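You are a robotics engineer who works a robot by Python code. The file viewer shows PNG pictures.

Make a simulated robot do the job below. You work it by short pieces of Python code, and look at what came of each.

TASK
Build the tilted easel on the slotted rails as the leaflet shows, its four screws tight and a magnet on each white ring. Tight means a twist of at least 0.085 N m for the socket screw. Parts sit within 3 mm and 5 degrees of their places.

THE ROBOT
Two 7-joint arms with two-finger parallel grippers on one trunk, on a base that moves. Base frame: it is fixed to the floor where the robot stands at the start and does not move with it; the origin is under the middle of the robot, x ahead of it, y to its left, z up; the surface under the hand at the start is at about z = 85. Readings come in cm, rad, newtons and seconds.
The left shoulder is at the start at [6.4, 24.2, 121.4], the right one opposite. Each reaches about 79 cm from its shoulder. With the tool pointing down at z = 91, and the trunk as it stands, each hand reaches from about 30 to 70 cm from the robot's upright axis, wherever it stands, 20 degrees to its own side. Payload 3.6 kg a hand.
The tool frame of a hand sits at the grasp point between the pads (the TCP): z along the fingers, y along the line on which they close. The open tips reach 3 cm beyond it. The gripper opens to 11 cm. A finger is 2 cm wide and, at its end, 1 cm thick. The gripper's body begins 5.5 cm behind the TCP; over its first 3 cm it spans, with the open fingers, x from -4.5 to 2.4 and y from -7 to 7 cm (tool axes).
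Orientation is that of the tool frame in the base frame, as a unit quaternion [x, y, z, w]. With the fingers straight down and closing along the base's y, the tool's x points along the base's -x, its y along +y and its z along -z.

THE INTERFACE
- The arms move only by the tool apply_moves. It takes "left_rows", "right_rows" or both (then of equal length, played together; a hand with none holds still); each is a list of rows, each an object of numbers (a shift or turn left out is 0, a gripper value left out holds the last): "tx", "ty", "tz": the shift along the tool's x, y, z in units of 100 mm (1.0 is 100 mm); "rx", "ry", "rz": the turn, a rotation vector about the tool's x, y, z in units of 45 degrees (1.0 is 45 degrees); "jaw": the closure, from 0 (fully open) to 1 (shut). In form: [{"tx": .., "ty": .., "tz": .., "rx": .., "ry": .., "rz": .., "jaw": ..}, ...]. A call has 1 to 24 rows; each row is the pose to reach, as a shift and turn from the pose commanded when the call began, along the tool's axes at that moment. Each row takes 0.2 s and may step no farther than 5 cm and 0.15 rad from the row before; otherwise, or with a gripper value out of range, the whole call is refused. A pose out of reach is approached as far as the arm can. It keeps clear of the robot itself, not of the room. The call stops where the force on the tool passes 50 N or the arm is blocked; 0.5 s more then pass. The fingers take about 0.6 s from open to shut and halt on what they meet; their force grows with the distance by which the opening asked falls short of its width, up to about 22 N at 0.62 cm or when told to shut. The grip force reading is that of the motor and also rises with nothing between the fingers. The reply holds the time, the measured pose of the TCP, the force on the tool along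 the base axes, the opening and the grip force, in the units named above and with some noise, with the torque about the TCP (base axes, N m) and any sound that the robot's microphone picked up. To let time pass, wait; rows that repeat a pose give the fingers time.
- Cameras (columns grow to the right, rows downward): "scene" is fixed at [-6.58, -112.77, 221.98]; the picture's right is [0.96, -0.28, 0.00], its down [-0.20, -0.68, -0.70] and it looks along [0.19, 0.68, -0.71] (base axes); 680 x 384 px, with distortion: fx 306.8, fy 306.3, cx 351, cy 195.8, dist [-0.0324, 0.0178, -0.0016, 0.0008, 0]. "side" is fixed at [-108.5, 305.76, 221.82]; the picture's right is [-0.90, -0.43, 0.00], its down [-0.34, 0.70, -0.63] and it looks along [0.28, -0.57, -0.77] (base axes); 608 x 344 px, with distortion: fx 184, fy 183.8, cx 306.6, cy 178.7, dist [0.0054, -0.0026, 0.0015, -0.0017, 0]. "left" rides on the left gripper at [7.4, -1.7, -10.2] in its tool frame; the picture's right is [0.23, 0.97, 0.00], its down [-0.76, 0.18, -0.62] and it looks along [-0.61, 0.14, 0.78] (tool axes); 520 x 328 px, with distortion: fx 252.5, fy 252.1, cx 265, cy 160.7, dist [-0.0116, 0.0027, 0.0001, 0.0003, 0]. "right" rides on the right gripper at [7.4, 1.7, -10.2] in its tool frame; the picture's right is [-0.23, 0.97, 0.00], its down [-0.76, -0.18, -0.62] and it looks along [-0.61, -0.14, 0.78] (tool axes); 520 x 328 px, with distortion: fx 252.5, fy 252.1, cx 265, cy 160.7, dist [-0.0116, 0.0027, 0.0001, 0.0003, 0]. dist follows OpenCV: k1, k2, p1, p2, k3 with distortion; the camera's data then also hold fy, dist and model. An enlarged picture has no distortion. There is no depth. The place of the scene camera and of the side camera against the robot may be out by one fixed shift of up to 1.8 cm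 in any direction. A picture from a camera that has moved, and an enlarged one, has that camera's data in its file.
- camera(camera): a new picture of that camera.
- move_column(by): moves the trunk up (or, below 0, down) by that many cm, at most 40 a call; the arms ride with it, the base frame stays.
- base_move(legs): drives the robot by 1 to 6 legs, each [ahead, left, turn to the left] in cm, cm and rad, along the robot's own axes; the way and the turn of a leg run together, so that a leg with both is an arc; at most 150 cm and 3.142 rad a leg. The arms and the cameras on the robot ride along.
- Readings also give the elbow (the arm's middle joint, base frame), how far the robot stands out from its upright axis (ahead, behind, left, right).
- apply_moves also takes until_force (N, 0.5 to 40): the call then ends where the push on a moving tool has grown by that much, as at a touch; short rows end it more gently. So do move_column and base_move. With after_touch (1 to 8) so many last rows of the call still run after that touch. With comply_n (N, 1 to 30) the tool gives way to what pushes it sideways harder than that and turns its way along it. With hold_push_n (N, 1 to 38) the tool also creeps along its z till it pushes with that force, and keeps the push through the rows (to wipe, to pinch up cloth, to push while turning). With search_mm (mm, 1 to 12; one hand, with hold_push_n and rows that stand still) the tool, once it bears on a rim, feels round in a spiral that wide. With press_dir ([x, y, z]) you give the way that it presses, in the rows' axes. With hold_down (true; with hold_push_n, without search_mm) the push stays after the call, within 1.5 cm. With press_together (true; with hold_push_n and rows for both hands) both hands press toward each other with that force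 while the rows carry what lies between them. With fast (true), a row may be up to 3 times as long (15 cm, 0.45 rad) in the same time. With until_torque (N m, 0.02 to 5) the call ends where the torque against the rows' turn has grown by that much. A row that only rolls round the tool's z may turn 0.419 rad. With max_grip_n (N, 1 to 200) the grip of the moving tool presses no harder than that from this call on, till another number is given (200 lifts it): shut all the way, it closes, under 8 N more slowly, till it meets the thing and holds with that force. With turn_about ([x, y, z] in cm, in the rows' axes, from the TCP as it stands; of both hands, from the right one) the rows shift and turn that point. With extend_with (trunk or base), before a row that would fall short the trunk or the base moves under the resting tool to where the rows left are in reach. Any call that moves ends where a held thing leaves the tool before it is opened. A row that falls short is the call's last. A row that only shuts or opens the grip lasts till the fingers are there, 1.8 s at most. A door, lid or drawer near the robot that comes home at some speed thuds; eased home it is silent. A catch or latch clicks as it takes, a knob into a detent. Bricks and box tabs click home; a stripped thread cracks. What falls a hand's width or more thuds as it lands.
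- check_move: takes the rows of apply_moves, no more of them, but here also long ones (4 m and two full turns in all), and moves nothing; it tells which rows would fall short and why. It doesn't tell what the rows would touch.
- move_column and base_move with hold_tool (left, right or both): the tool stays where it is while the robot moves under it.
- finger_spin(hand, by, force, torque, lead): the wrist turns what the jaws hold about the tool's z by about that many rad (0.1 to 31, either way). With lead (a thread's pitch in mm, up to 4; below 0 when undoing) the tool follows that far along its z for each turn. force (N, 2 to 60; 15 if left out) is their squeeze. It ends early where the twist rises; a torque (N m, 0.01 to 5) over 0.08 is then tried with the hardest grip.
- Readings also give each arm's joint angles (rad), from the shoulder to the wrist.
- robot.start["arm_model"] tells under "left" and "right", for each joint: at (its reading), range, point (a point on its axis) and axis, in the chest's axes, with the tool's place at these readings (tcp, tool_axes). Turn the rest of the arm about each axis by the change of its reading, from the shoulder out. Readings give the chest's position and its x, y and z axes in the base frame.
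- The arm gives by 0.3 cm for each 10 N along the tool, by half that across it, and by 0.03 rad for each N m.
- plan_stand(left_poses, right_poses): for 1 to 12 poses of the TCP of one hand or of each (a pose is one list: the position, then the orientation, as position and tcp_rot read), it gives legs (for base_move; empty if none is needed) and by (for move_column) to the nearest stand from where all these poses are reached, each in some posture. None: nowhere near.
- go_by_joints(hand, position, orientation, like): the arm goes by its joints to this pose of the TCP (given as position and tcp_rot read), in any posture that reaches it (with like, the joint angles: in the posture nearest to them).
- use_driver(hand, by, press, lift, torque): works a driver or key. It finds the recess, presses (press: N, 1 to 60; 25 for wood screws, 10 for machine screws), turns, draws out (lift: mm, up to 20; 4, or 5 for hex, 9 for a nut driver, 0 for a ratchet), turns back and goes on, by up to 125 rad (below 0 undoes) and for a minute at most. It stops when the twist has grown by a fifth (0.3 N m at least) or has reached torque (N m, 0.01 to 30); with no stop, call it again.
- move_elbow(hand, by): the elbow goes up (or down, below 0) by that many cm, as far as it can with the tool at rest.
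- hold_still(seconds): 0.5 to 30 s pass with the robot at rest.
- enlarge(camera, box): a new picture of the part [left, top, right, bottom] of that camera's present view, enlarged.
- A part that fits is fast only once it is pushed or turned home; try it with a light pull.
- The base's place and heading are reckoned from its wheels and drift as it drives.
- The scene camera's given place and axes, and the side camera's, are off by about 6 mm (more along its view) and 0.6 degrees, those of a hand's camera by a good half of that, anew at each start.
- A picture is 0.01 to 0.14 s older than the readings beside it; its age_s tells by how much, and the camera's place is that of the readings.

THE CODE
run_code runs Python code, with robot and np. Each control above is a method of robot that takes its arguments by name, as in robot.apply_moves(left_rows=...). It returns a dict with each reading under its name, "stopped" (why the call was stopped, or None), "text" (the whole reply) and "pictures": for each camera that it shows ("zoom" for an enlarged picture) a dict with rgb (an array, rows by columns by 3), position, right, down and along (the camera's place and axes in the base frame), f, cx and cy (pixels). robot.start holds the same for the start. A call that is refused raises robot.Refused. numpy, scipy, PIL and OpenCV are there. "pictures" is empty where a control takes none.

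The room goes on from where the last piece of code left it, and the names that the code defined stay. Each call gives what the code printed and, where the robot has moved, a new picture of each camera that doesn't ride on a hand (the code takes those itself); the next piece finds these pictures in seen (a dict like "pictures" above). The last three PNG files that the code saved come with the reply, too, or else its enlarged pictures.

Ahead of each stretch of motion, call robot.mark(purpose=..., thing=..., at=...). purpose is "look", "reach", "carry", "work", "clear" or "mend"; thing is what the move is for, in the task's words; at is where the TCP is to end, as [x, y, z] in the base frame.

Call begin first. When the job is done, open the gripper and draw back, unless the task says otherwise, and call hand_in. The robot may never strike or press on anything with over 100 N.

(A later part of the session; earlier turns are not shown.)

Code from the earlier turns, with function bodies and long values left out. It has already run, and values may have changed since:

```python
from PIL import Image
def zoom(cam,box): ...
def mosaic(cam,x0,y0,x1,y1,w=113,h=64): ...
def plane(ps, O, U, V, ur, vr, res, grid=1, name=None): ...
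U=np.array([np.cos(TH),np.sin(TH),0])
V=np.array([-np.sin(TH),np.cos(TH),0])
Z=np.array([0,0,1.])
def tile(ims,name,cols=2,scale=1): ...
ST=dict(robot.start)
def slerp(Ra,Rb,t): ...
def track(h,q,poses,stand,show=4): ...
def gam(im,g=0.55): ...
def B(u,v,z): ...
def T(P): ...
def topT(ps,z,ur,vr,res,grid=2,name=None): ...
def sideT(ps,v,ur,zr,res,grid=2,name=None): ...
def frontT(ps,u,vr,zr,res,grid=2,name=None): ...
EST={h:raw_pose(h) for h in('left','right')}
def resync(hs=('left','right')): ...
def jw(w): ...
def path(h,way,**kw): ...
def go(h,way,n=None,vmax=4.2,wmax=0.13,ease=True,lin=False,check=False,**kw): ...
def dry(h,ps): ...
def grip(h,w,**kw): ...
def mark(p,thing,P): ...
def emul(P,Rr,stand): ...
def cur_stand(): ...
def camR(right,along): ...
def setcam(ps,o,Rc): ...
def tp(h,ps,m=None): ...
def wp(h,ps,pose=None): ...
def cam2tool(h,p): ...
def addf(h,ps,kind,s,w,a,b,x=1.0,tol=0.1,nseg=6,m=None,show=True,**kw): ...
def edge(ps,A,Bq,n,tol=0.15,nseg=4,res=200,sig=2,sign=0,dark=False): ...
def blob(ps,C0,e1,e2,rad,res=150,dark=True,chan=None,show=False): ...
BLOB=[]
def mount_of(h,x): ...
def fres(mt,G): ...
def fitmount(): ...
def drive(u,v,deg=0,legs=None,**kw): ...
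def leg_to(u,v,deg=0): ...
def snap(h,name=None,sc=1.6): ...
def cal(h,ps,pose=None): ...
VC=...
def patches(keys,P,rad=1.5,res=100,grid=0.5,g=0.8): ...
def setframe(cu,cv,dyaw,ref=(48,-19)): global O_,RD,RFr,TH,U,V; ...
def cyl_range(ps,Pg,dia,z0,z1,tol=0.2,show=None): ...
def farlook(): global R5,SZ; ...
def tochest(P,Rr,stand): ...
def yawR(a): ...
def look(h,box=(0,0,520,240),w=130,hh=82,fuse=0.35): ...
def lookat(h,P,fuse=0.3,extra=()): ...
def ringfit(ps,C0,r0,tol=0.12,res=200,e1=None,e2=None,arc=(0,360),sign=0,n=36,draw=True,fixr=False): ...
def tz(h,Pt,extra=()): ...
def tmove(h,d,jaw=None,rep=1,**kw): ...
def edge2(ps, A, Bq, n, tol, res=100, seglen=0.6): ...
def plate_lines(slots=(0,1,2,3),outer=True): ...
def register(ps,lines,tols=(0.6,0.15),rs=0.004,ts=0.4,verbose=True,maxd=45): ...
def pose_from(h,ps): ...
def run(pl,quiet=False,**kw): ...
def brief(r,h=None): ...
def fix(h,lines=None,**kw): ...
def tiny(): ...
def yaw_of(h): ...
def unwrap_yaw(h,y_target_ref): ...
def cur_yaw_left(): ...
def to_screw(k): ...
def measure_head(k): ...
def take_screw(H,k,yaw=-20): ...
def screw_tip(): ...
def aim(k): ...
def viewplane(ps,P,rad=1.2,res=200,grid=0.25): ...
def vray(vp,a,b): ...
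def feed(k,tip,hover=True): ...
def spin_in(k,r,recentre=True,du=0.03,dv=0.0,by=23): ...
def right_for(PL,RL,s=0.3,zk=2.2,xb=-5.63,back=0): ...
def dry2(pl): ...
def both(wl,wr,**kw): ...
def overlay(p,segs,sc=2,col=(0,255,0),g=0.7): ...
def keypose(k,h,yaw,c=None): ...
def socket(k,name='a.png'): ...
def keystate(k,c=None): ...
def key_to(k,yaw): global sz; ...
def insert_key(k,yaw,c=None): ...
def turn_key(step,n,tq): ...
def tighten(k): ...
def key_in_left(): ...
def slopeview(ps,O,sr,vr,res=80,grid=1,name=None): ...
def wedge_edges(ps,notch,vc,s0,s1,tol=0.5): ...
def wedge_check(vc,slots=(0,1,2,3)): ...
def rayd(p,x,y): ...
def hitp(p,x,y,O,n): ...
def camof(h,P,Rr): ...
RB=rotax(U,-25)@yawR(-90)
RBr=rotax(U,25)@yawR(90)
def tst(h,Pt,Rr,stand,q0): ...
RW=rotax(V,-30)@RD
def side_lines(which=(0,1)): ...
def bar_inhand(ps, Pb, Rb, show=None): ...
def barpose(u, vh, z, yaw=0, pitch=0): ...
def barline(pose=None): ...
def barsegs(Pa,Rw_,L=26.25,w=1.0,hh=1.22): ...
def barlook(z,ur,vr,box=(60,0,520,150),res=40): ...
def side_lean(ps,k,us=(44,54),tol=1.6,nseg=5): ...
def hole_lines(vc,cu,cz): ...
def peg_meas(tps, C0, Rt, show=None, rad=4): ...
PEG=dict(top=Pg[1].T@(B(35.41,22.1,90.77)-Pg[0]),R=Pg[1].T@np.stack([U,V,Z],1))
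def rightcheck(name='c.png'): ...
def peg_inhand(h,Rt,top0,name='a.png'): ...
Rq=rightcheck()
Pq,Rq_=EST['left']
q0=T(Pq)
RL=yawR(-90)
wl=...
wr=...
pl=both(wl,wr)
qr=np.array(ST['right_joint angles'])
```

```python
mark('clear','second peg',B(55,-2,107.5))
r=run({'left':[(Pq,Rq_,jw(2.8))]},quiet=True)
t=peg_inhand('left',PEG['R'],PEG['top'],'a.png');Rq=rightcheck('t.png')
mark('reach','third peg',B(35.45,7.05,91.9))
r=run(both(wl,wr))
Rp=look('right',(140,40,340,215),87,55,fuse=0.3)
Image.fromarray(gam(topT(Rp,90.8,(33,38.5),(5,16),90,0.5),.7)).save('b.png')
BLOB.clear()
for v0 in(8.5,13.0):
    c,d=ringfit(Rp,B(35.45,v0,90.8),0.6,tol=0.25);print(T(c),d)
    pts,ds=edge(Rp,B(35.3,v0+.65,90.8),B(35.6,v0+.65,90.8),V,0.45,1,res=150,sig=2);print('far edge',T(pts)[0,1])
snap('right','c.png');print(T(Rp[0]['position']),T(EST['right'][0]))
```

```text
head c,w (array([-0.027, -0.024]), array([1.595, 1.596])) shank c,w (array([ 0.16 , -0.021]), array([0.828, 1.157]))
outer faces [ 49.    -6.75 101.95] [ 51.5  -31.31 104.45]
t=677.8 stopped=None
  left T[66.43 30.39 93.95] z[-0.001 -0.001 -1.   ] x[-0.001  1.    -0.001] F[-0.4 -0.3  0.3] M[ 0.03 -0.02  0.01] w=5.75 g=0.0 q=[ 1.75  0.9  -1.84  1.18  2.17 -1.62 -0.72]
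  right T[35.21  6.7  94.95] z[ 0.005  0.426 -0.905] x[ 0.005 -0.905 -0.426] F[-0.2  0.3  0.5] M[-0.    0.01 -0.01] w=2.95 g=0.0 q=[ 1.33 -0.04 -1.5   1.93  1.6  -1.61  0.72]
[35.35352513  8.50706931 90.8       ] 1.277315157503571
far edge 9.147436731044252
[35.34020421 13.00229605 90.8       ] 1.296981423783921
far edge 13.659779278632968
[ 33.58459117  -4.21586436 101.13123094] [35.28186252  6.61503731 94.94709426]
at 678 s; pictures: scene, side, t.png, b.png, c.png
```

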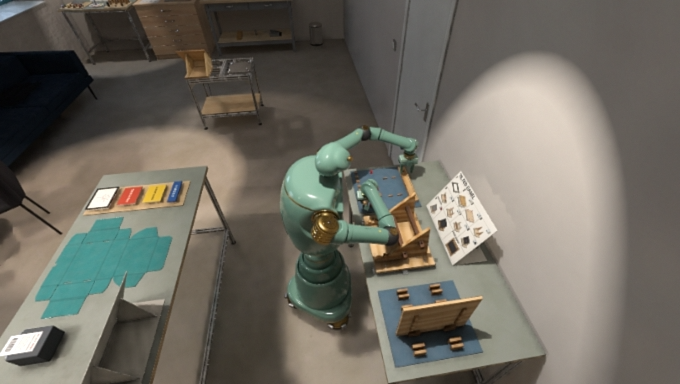

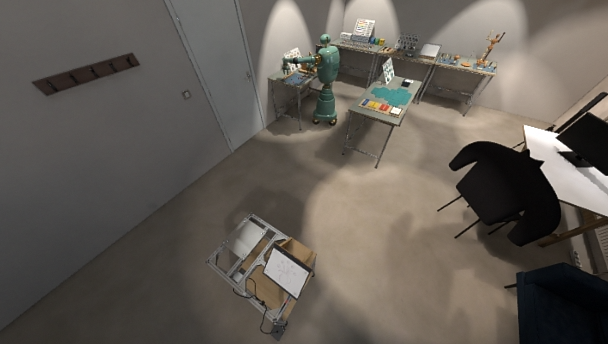

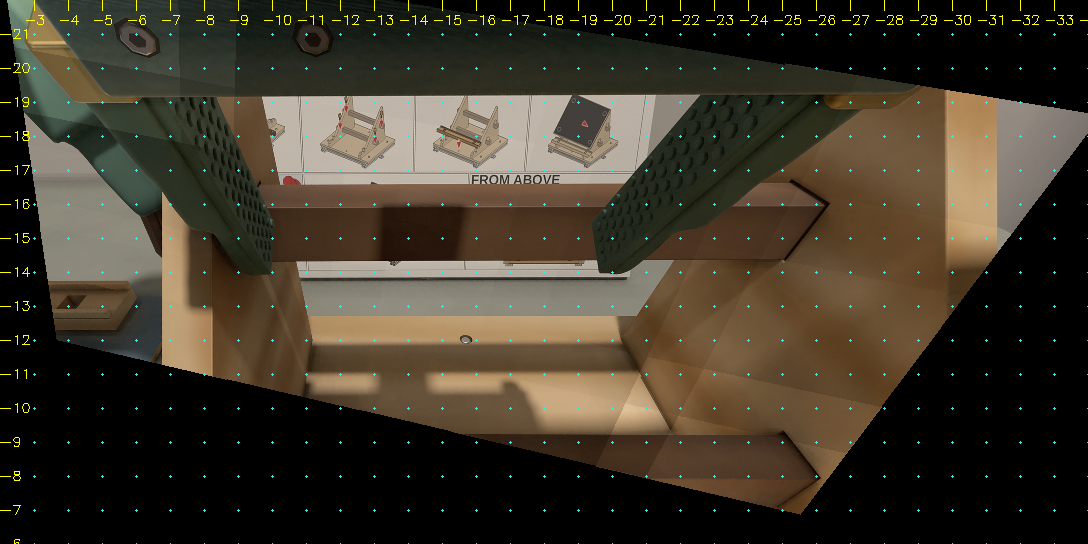

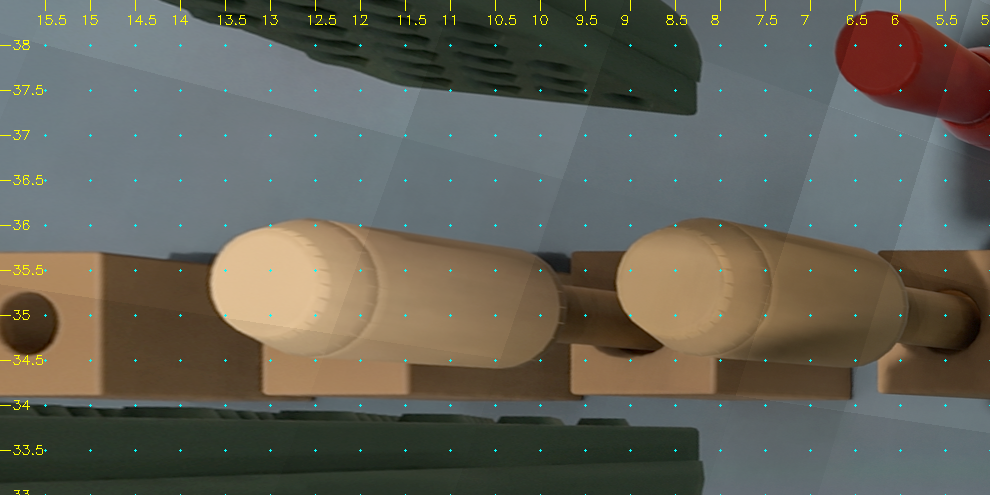

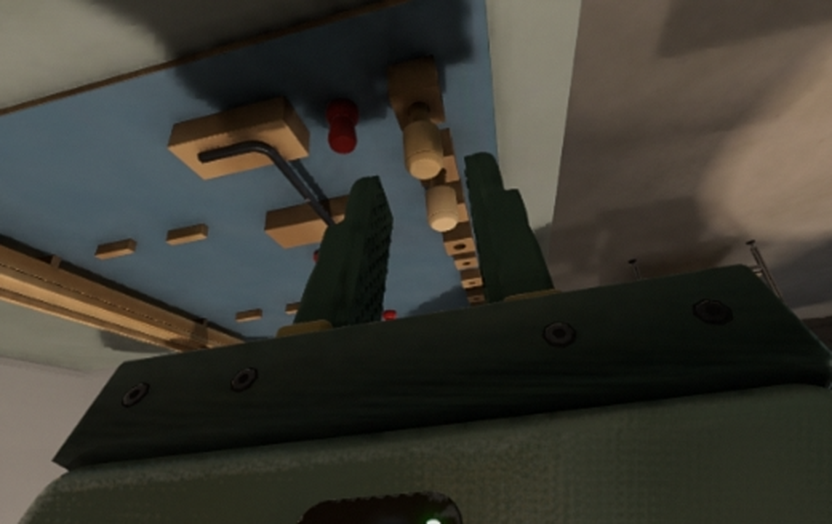

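```python
Wd=np.stack([U,V,Z],1)
PEGR=dict(R=RBr.T@Wd,top=RBr.T@(V*1.5-Z*1.1))
r=go('right',[(B(35.35,7.0,91.88),RBr,jw(2.6))],vmax=1.4,until_force=6)
t=peg_inhand('right',PEGR['R'],PEGR['top'],'b.png')
Pg=EST['right']
r=run({'right':[(Pg[0],Pg[1],1.0)]})
q0=T(Pg[0]);H=(48.0,-34.2,102.0)
mark('carry','third peg',B(48.0,-33.7,98))
way=[(Pg[0]+Z*3,RBr),(B(35.6,5,99.5),RBr),(B(36,-5,103),RBr),(B(36.5,-28,103.3),RBr),(B(41,-36.3,103),RBr),(B(47,-36.5,102.4),RBr),(B(*H),RBr)]
r=go('right',way,vmax=3.8,check=True)
t=peg_inhand('right',PEGR['R'],PEGR['top'])
Rq=look('right',(140,20,380,215),87,55,fuse=0.3)
Image.fromarray(gam(topT(Rq,94.67,(45,51),(-37,-29),100,0.5),.7)).save('c.png');print(T(EST['right'][0]))
```

```text
t=679.6 stopped=None
  right T[35.57  7.01 91.64] z[ 0.003  0.418 -0.908] x[ 0.003 -0.908 -0.418] F[0.2 0.  0. ] M[0.03 0.   0.01] w=2.66 g=0.2 q=[ 1.24 -0.04 -1.53  1.87  1.52 -1.59  0.65]
head c,w (array([-0.198, -0.199]), array([1.586, 1.587])) shank c,w (array([-0.177, -0.105]), array([0.847, 0.93 ]))
t=680.1 stopped=None
  right T[35.51  7.   91.73] z[-0.005  0.417 -0.909] x[ 0.005 -0.909 -0.417] F[-2.7  0.1 -0.5] M[-0.02  0.12  0.1 ] w=1.51 g=22.0 q=[ 1.25 -0.04 -1.53  1.87  1.53 -1.59  0.65]
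  right_mean force: [-1.08, -0.42, -0.15]
t=684.2 stopped=None
  right T[ 48.   -34.34 101.68] z[-0.003  0.425 -0.905] x[-0.004 -0.905 -0.425] F[-0.5  0.1  0.1] M[0.01 0.   0.02] w=1.48 g=22.2 q=[ 1.31  1.04 -1.05  1.9   2.34 -1.82 -0.28]
head c,w (array([0.121, 0.113]), array([1.447, 1.472])) shank c,w (array([-0.049, -0.056]), array([0.791, 0.79 ]))
[ 48.01599968 -34.31476076 101.76559018]
at 684 s; pictures: scene, side, b.png, a.png, c.png
```

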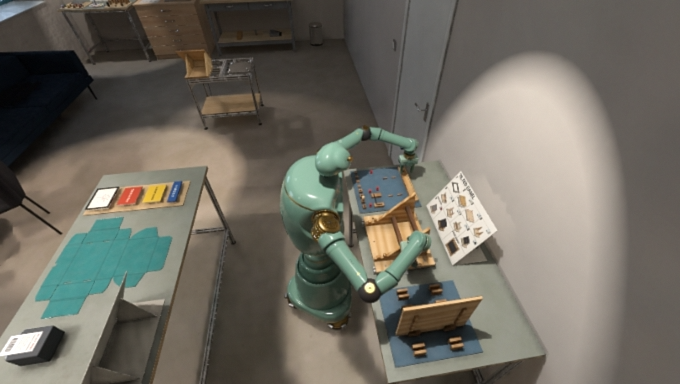

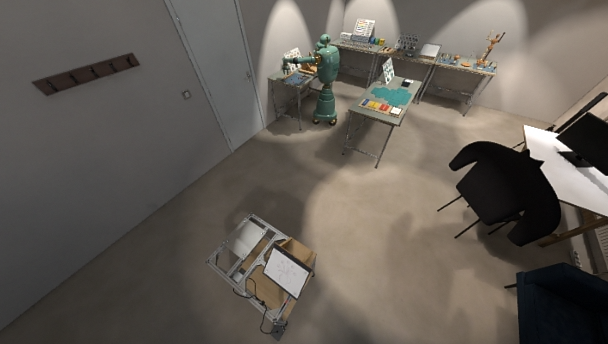

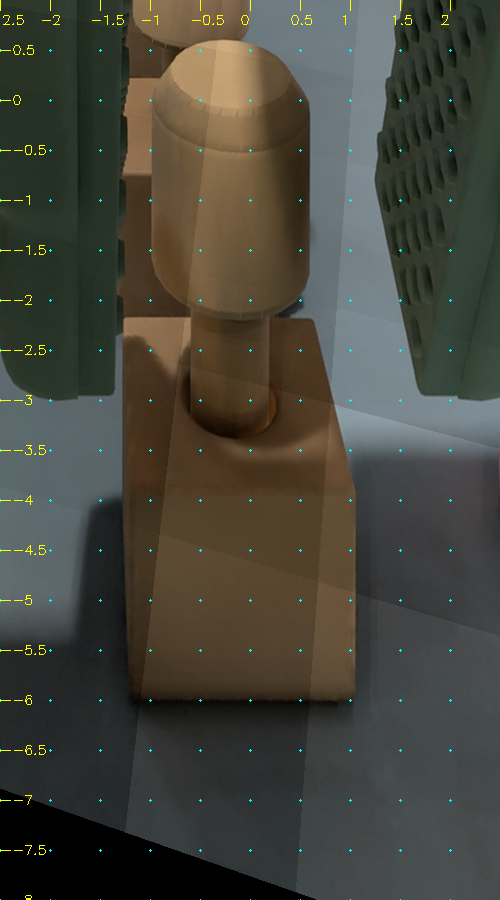

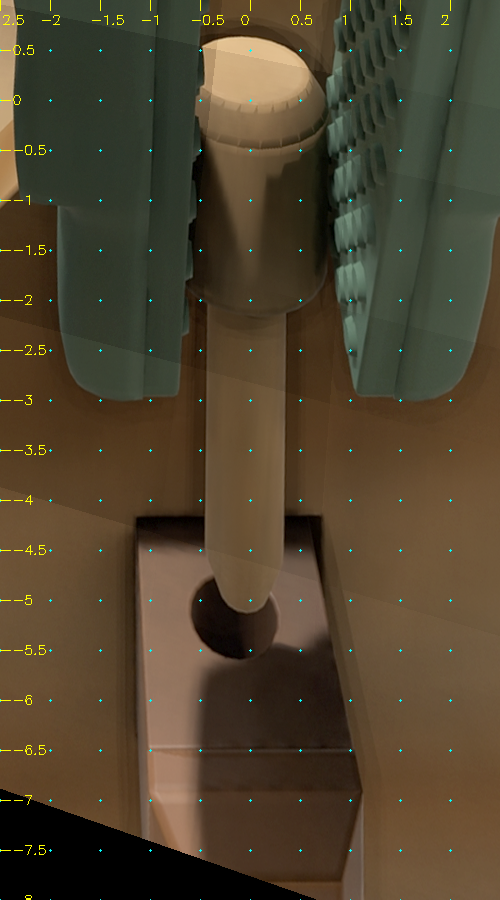

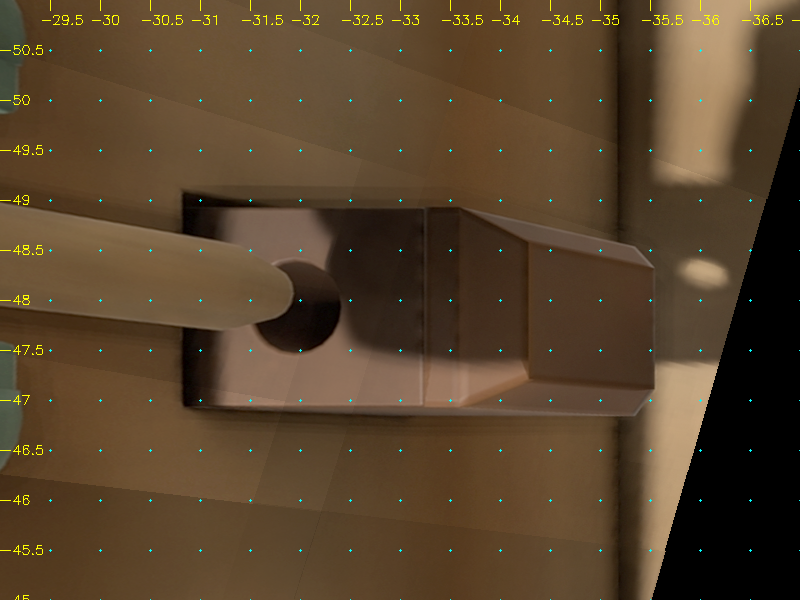

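```python
r=go('right',[(B(47.96,-33.66,101.5),RBr),(B(47.96,-33.66,101.0),RBr),(B(47.96,-33.66,97.95),RBr)],vmax=0.42,lin=True,ease=False,until_force=4)
t=peg_inhand('right',PEGR['R'],PEGR['top']);print(T(EST['right'][0]))
```

```text
t=686.7 stopped=None
  right T[ 47.93 -33.8   98.2 ] z[ 0.003  0.422 -0.907] x[-0.004 -0.907 -0.422] F[-0.1  0.5 -0.1] M[-0.02 -0.03  0.  ] w=1.48 g=22.2 q=[ 1.22  1.03 -1.05  1.91  2.23 -1.74 -0.34]
head c,w (array([0.121, 0.113]), array([1.445, 1.471])) shank c,w (array([-0.108, -0.029]), array([0.986, 0.995]))
[ 47.94875325 -33.71785535  98.05      ]
at 687 s; pictures: scene, side, a.png
```

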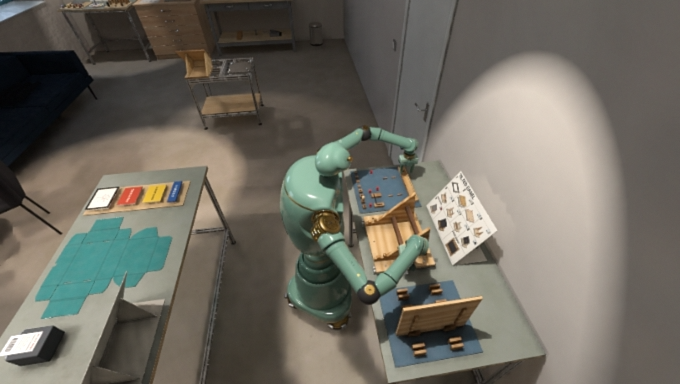

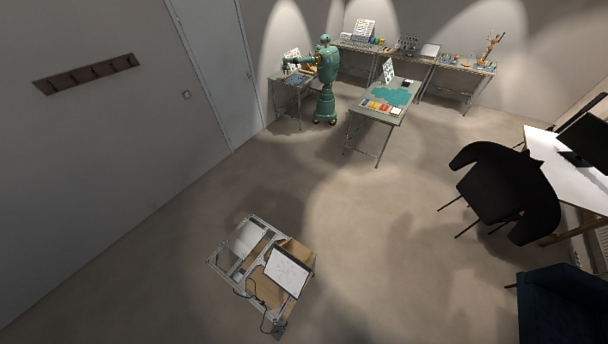

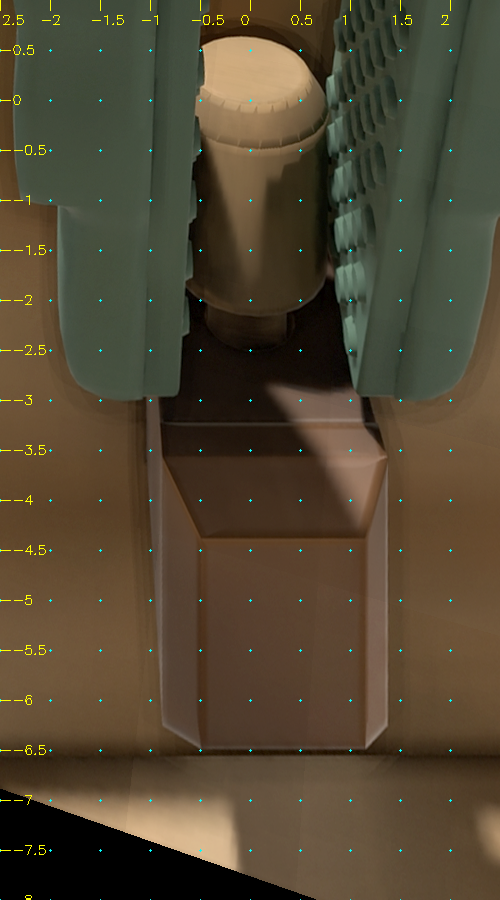

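```python
Pq,Rq_=EST['right'];q0=T(Pq)
mark('clear','third peg',B(48,-36,100))
r=run({'right':[(Pq,Rq_,jw(2.8))]},quiet=True)
t=peg_inhand('right',PEGR['R'],PEGR['top'],'a.png')
mark('reach','fourth peg',B(35.35,11.55,91.9))
way=[(B(q0[0]-0.2,q0[1]-2.0,q0[2]+1.9),RBr,jw(3)),(B(42,-35.8,101),RBr),(B(36.5,-27,100.5),RBr),(B(35.6,-3,99.5),RBr),(B(35.35,10.8,94.8),RBr,jw(3))]
r=go('right',way,check=True)
Rp=look('right',(140,40,340,215),87,55,fuse=0.3)
Image.fromarray(gam(topT(Rp,90.8,(33,38.5),(8,19),90,0.5),.7)).save('b.png')
BLOB.clear()
c,d=ringfit(Rp,B(35.45,13.0,90.8),0.62,tol=0.25);print(T(c),d)
e=[T(edge(Rp,B(35.35+s*.8,T(c)[1],89.3),B(35.35+s*.8,T(c)[1],90.0),U,0.4,1,res=150)[0])[0,0] for s in(-1,1)];print(e,e[1]-e[0])
print(T(Rp[0]['position']),T(EST['right'][0]))
```

```text
head c,w (array([-0.021, -0.03 ]), array([1.604, 1.588])) shank c,w (array([ 0.136, -0.184]), array([0.89 , 0.769]))
t=691.3 stopped=None
  right T[35.4  10.86 94.31] z[-0.001  0.421 -0.907] x[ 0.005 -0.907 -0.421] F[ 0.1  0.2 -0.4] M[-0.01  0.01 -0.02] w=2.97 g=0.1 q=[ 1.27 -0.17 -1.49  1.77  1.57 -1.65  0.69]
[35.41898911 12.96354548 90.8       ] 1.5628652469862891
[np.float64(34.63403944004117), np.float64(36.21060792390211)] 1.5765684838609388
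[ 33.68855589   0.03566777 100.66821121] [35.34819663 10.83190364 94.41364557]
at 691 s; pictures: scene, side, a.png, b.png
```

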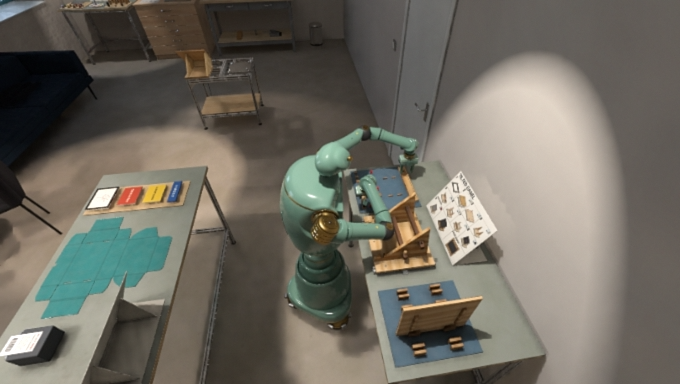

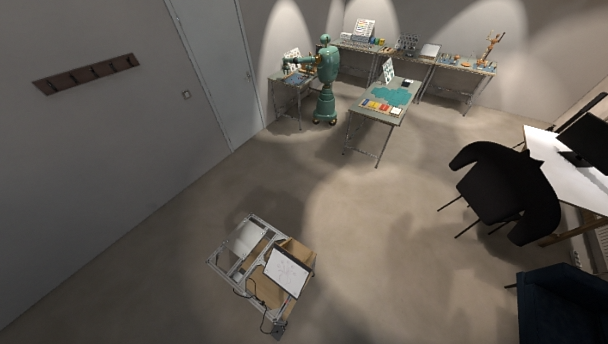

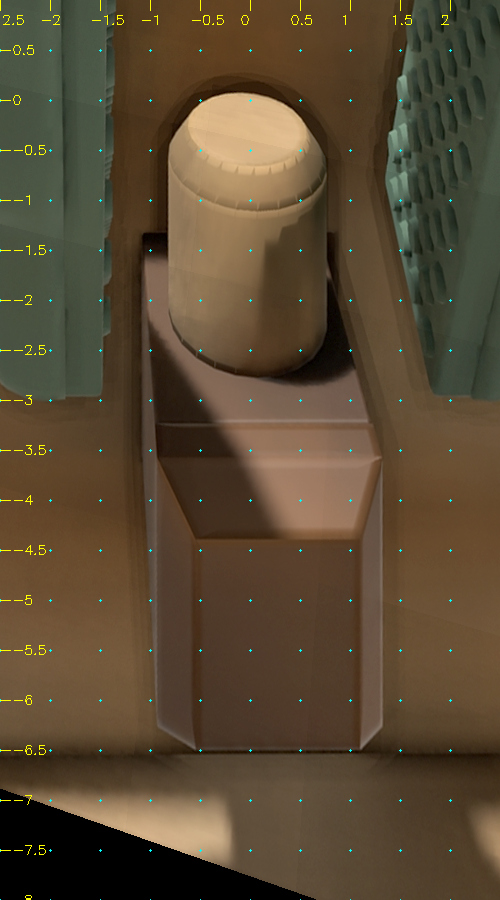

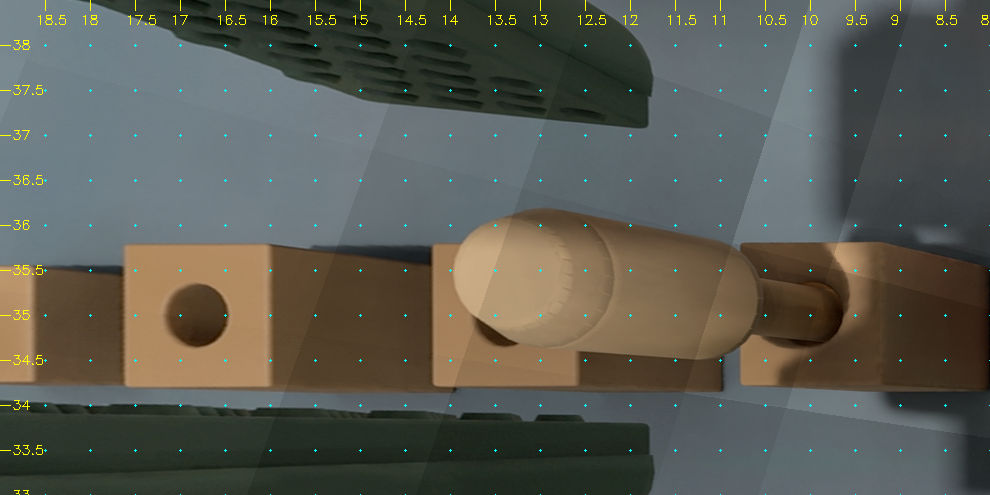

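```python
r=go('right',[(B(35.37,11.7,92.1),RBr,jw(2.6))],vmax=1.4,until_force=6)
t=peg_inhand('right',PEGR['R'],PEGR['top'],'b.png')
Pg=EST['right']
r=run({'right':[(Pg[0],Pg[1],1.0)]})
H=(55.0,-34.3,109.6)
mark('carry','fourth peg',B(55.0,-33.7,105.5))
way=[(Pg[0]+Z*3,RBr),(B(35.6,9.5,99.5),RBr),(B(36.5,-3,103.3),RBr),(B(40,-27,106),RBr),(B(45.5,-36.5,108.5),RBr),(B(53.5,-36.7,110),RBr),(B(*H),RBr)]
r=go('right',way,vmax=3.8,check=True)
t=peg_inhand('right',PEGR['R'],PEGR['top'])
Rq=look('right',(140,20,380,215),87,55,fuse=0.3)
Image.fromarray(gam(topT(Rq,102.17,(52,58),(-37,-29),100,0.5),.7)).save('c.png');print(T(EST['right'][0]))
```

```text
t=692.8 stopped=None
  right T[35.44 11.66 92.22] z[-0.003  0.418 -0.909] x[ 0.002 -0.909 -0.418] F[0.2 0.4 0.5] M[-0.02 -0.01  0.05] w=2.58 g=0.0 q=[ 1.23 -0.18 -1.52  1.72  1.52 -1.61  0.65]
head c,w (array([0.008, 0.007]), array([1.596, 1.599])) shank c,w (array([0.003, 0.05 ]), array([0.793, 0.9  ]))
t=693.4 stopped=None
  right T[35.39 11.59 92.19] z[ 0.     0.427 -0.904] x[ 0.004 -0.904 -0.427] F[-1.3 -0.1  0.9] M[-0.01  0.05  0.  ] w=1.48 g=22.2 q=[ 1.22 -0.18 -1.52  1.73  1.51 -1.6   0.64]
  right_mean force: [-0.04, -0.08, 0.76]
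t=697.8 stopped=None
  right T[ 54.89 -34.53 109.88] z[-0.     0.423 -0.906] x[ 0.003 -0.906 -0.423] F[ 0.2 -0.6  0. ] M[-0.04  0.02  0.01] w=1.48 g=22.4 q=[ 1.52  0.82 -1.    1.56  2.54 -2.15 -0.16]
head c,w (array([-0.078,  0.113]), array([1.854, 1.47 ])) shank c,w (array([0.009, 0.015]), array([0.796, 0.796]))
[ 54.90007289 -34.53927034 109.81626756]
at 698 s; pictures: scene, side, b.png, a.png, c.png
```

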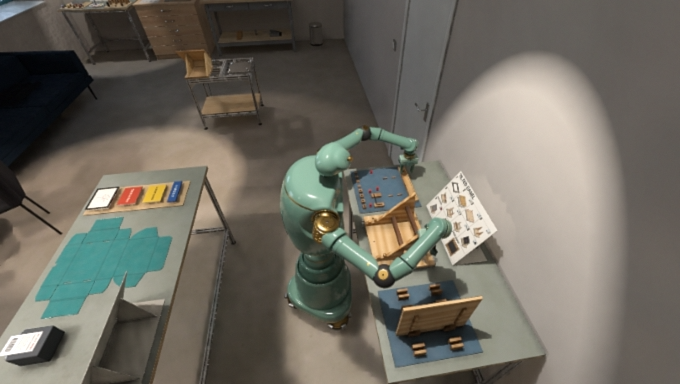

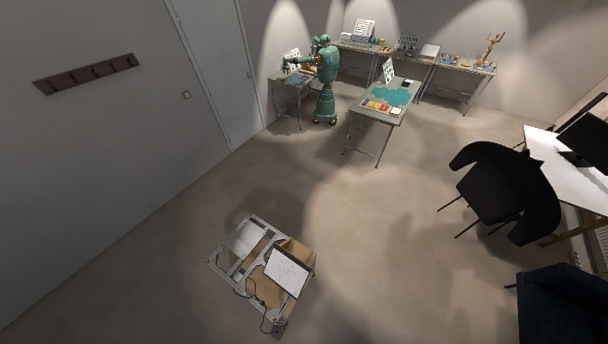

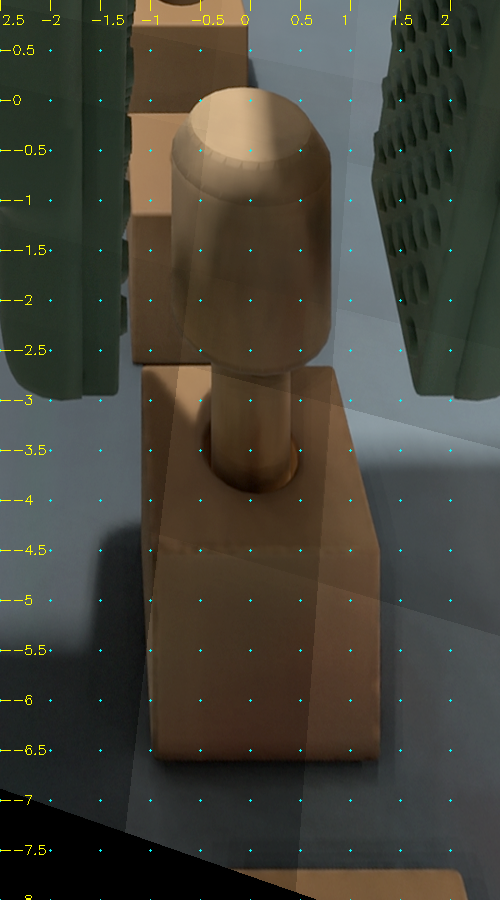

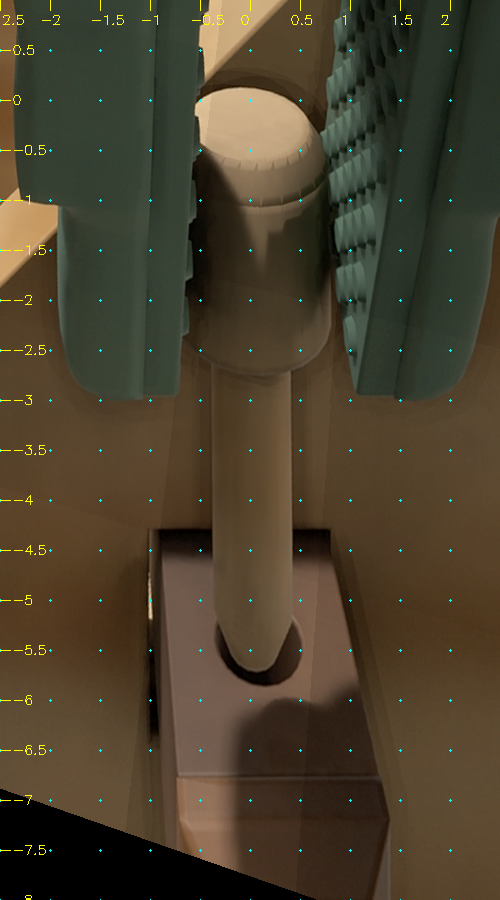

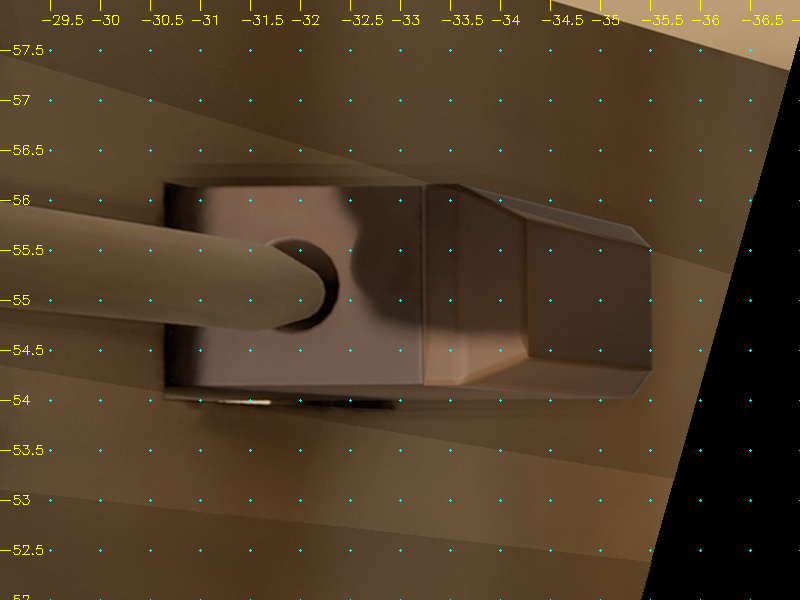

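```python
r=go('right',[(B(55.12,-33.52,109.55),RBr),(B(55.12,-33.52,109.0),RBr),(B(55.12,-33.52,105.6),RBr)],vmax=0.42,lin=True,ease=False,until_force=4)
t=peg_inhand('right',PEGR['R'],PEGR['top']);print(T(EST['right'][0]))
Ll=look('left',(60,0,460,215),fuse=0.3);VC['Ll']=Ll
Image.fromarray(gam(topT(Ll,88.15,(62,71),(22,41),60,1),.7)).save('b.png');print(T(EST['left'][0]))
```

```text
t=699.5 stopped=stopped in row 6 (right hand): the force on the tool changed by as much as was asked; the commanded pose now lies on the row's line, as far along as the tool got
  right T[ 55.2  -33.37 108.94] z[-0.     0.423 -0.906] x[ 0.003 -0.906 -0.423] F[-0.1  0.5  0.9] M[-0.01 -0.03 -0.02] w=1.48 g=21.9 q=[ 1.49  0.8  -1.    1.57  2.5  -2.12 -0.16]
  stopped in row 6 (right hand): the force on the tool changed by as much as was asked; the commanded pose now lies on the row's line, as far along as the tool got
head c,w (array([0.135, 0.113]), array([1.472, 1.471])) shank c,w (array([0.01 , 0.015]), array([0.796, 0.797]))
[ 55.20116011 -33.37230506 108.94      ]
[66.48684796 30.37732687 93.99826573]
at 700 s; pictures: scene, side, a.png, b.png
```

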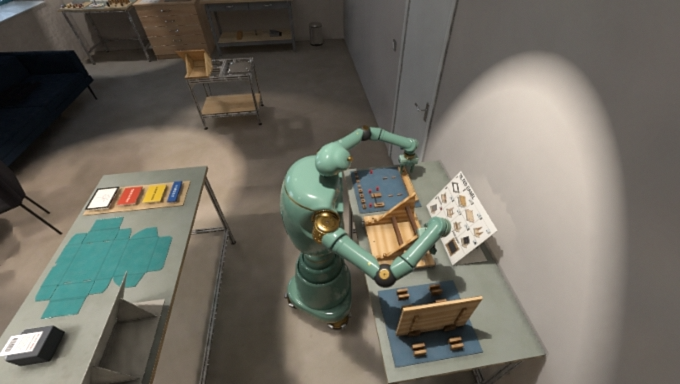

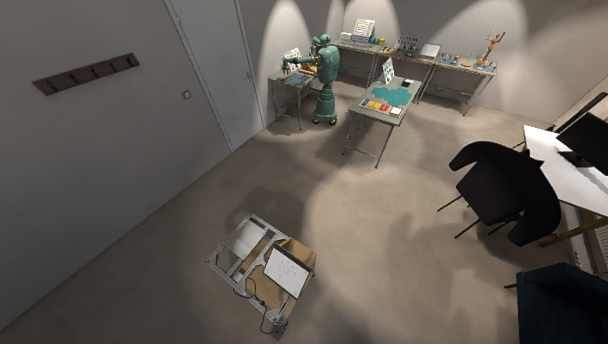

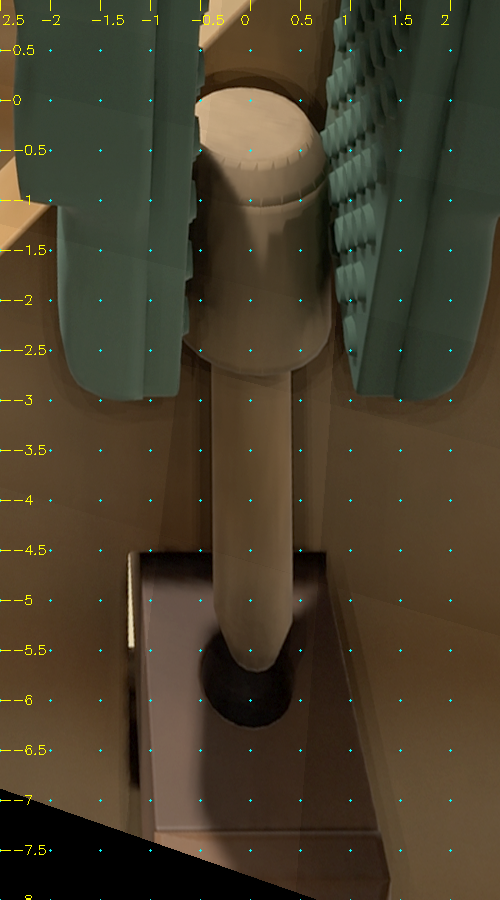

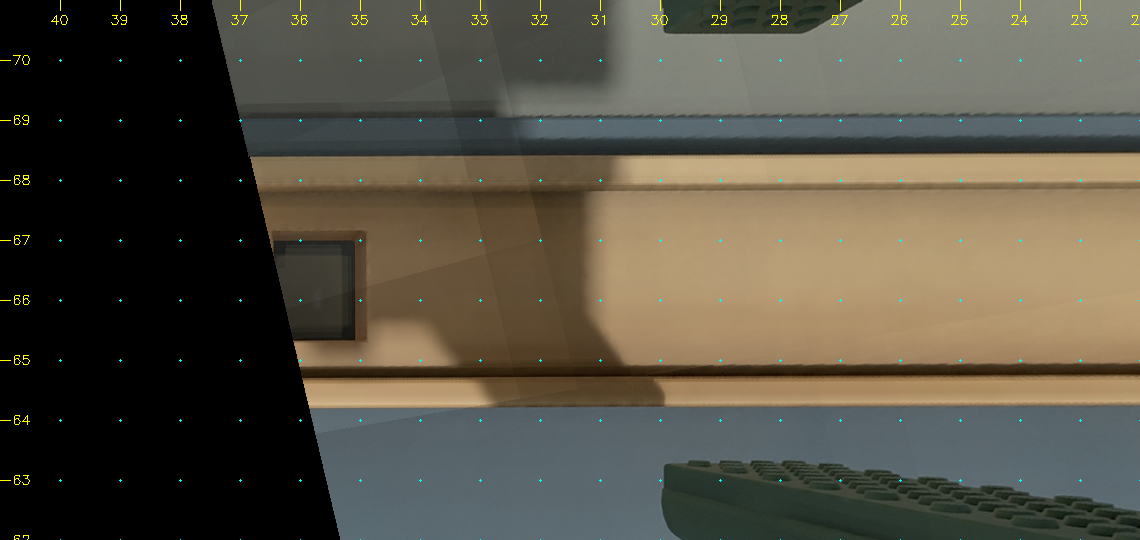

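```python
Rq=look('right',(200,20,340,120),87,55,fuse=0)
BLOB.clear();c,d=ringfit(Rq,B(55.14,-32.0,102.17),0.465,tol=0.2,arc=(170,370),fixr=True);print(T(c),d);tile(BLOB,'b.png')
Pq=T(EST['right'][0]);dv=np.clip(T(c)[1]-(Pq[1]+1.57),-0.35,0);du=np.clip(T(c)[0]-(Pq[0]+0.02),-0.15,0.15);print(du,dv)
mark('mend','fourth peg',B(Pq[0]+du,Pq[1]+dv,105.6))
r=go('right',[(B(Pq[0]+du,Pq[1]+dv,Pq[2]+0.1),RBr),(B(Pq[0]+du,Pq[1]+dv,108.6),RBr),(B(Pq[0]+du,Pq[1]+dv,105.7),RBr)],vmax=0.35,lin=True,ease=False,until_force=4)
t=peg_inhand('right',PEGR['R'],PEGR['top']);print(T(EST['right'][0]))
```

```text
[ 55.15422292 -31.94410289 102.17      ] 0.930198662681755
-0.0669371914584147 -0.14179782933599228
t=700.7 stopped=stopped in row 3 (right hand): the force on the tool changed by as much as was asked; the commanded pose now lies on the row's line, as far along as the tool got
  right T[ 54.88 -33.52 108.92] z[ 0.009  0.425 -0.905] x[-0.007 -0.905 -0.425] F[-0.2  0.1  1.7] M[ 0.07 -0.02 -0.04] w=1.48 g=22.1 q=[ 1.49  0.81 -0.99  1.58  2.49 -2.11 -0.16]
  stopped in row 3 (right hand): the force on the tool changed by as much as was asked; the commanded pose now lies on the row's line, as far along as the tool got
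head c,w (array([-0.066,  0.113]), array([1.877, 1.472])) shank c,w (array([0.009, 0.014]), array([0.796, 0.797]))
[ 54.87634187 -33.52127858 108.92      ]
at 701 s; pictures: scene, side, b.png, a.png
```

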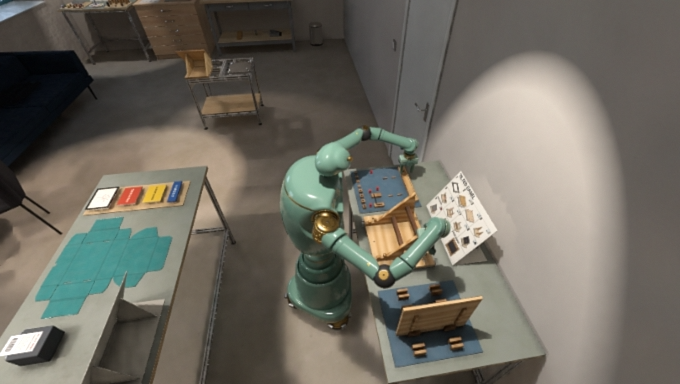

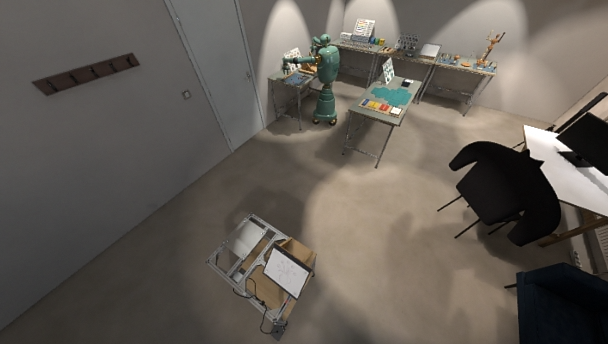

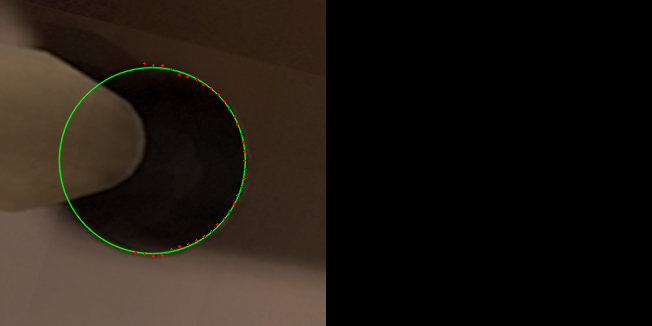

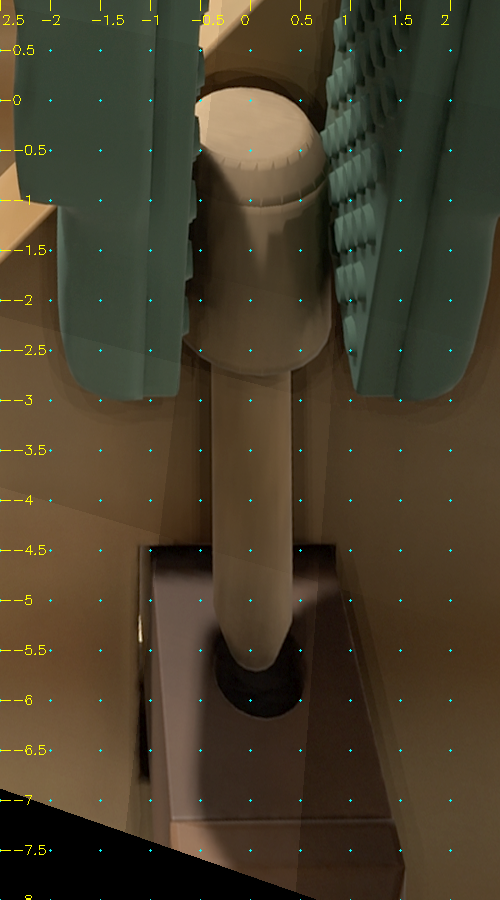

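```python
Pq,Rq_=EST['right'];d=U*0.05-V*0.22
r=go('right',[(Pq+d*0.6+Z*0.2,Rq_),(Pq+d+Z*0.1,Rq_),(Pq+d-Z*3.2,Rq_)],vmax=0.3,lin=True,ease=False,until_force=4)
t=peg_inhand('right',PEGR['R'],PEGR['top']);print(T(EST['right'][0]))
```

```text
t=703.7 stopped=None
  right T[ 54.99 -33.73 105.6 ] z[-0.     0.42  -0.907] x[-0.012 -0.907 -0.42 ] F[-0.4 -0.2 -0.5] M[ 0.02  0.01 -0.01] w=1.48 g=22.1 q=[ 1.41  0.82 -0.98  1.59  2.42 -2.06 -0.21]
head c,w (array([0.135, 0.114]), array([1.472, 1.47 ])) shank c,w (array([ 0.001, -0.048]), array([1.188, 0.882]))
[ 54.95237755 -33.73646942 105.672     ]
at 704 s; pictures: scene, side, a.png
```

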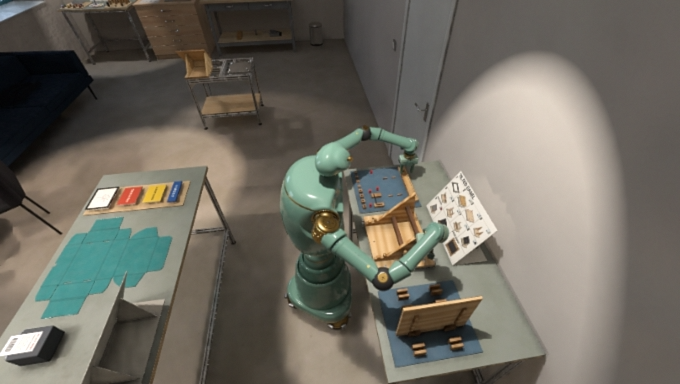

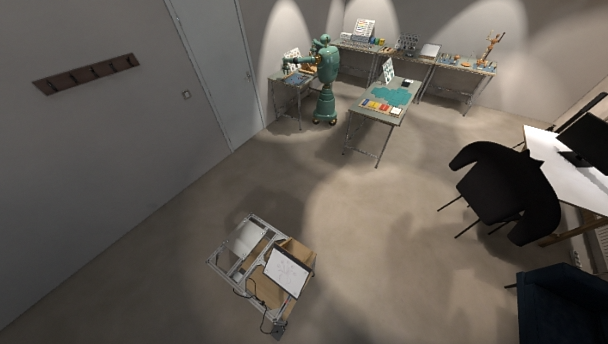

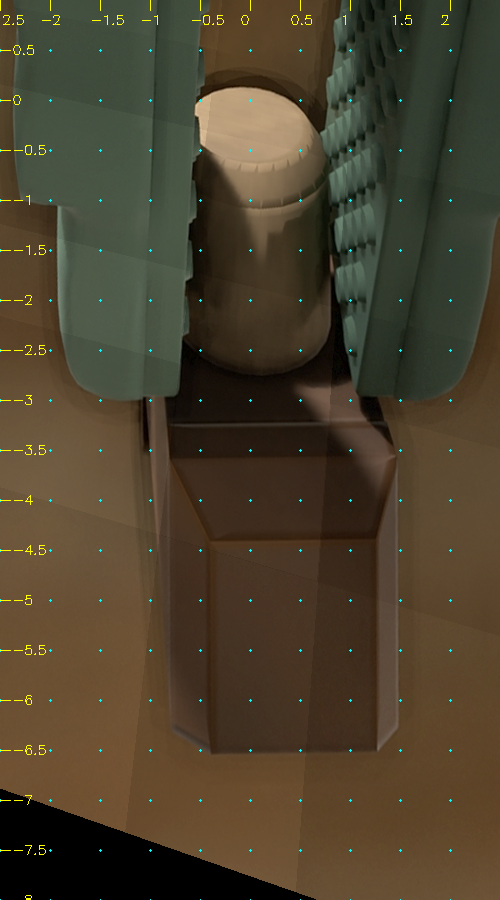

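```python
sc=robot.camera(camera='scene')['pictures']['scene']
S4=mosaic('scene',385,275,495,360,113,64)
print(T(np.array(sc['position'])))
Image.fromarray(gam(sideT(S4,-66.9,(32,72),(83,116),26,2),.8)).save('a.png')
Rk=VC['Rk']
# leaflet plane
Lo=B(71.5,0,85.2);Ld=(B(87,0,111)-Lo);Ld/=np.linalg.norm(Ld)
Image.fromarray(gam(plane(Rk,Lo,V,Ld,(0,-36),(22,0),34,0),.8)).save('b.png')
Image.fromarray(gam(plane(VC['Lq'],Lo,V,Ld,(4,-36),(30,0),30,0),.8)).save('t.png')
tile([zoom('scene',[425,180,500,265])],'c.png')
```

```text
[   6.62522104 -112.51018881  221.98      ]
at 704 s; pictures: b.png, t.png, c.png
```

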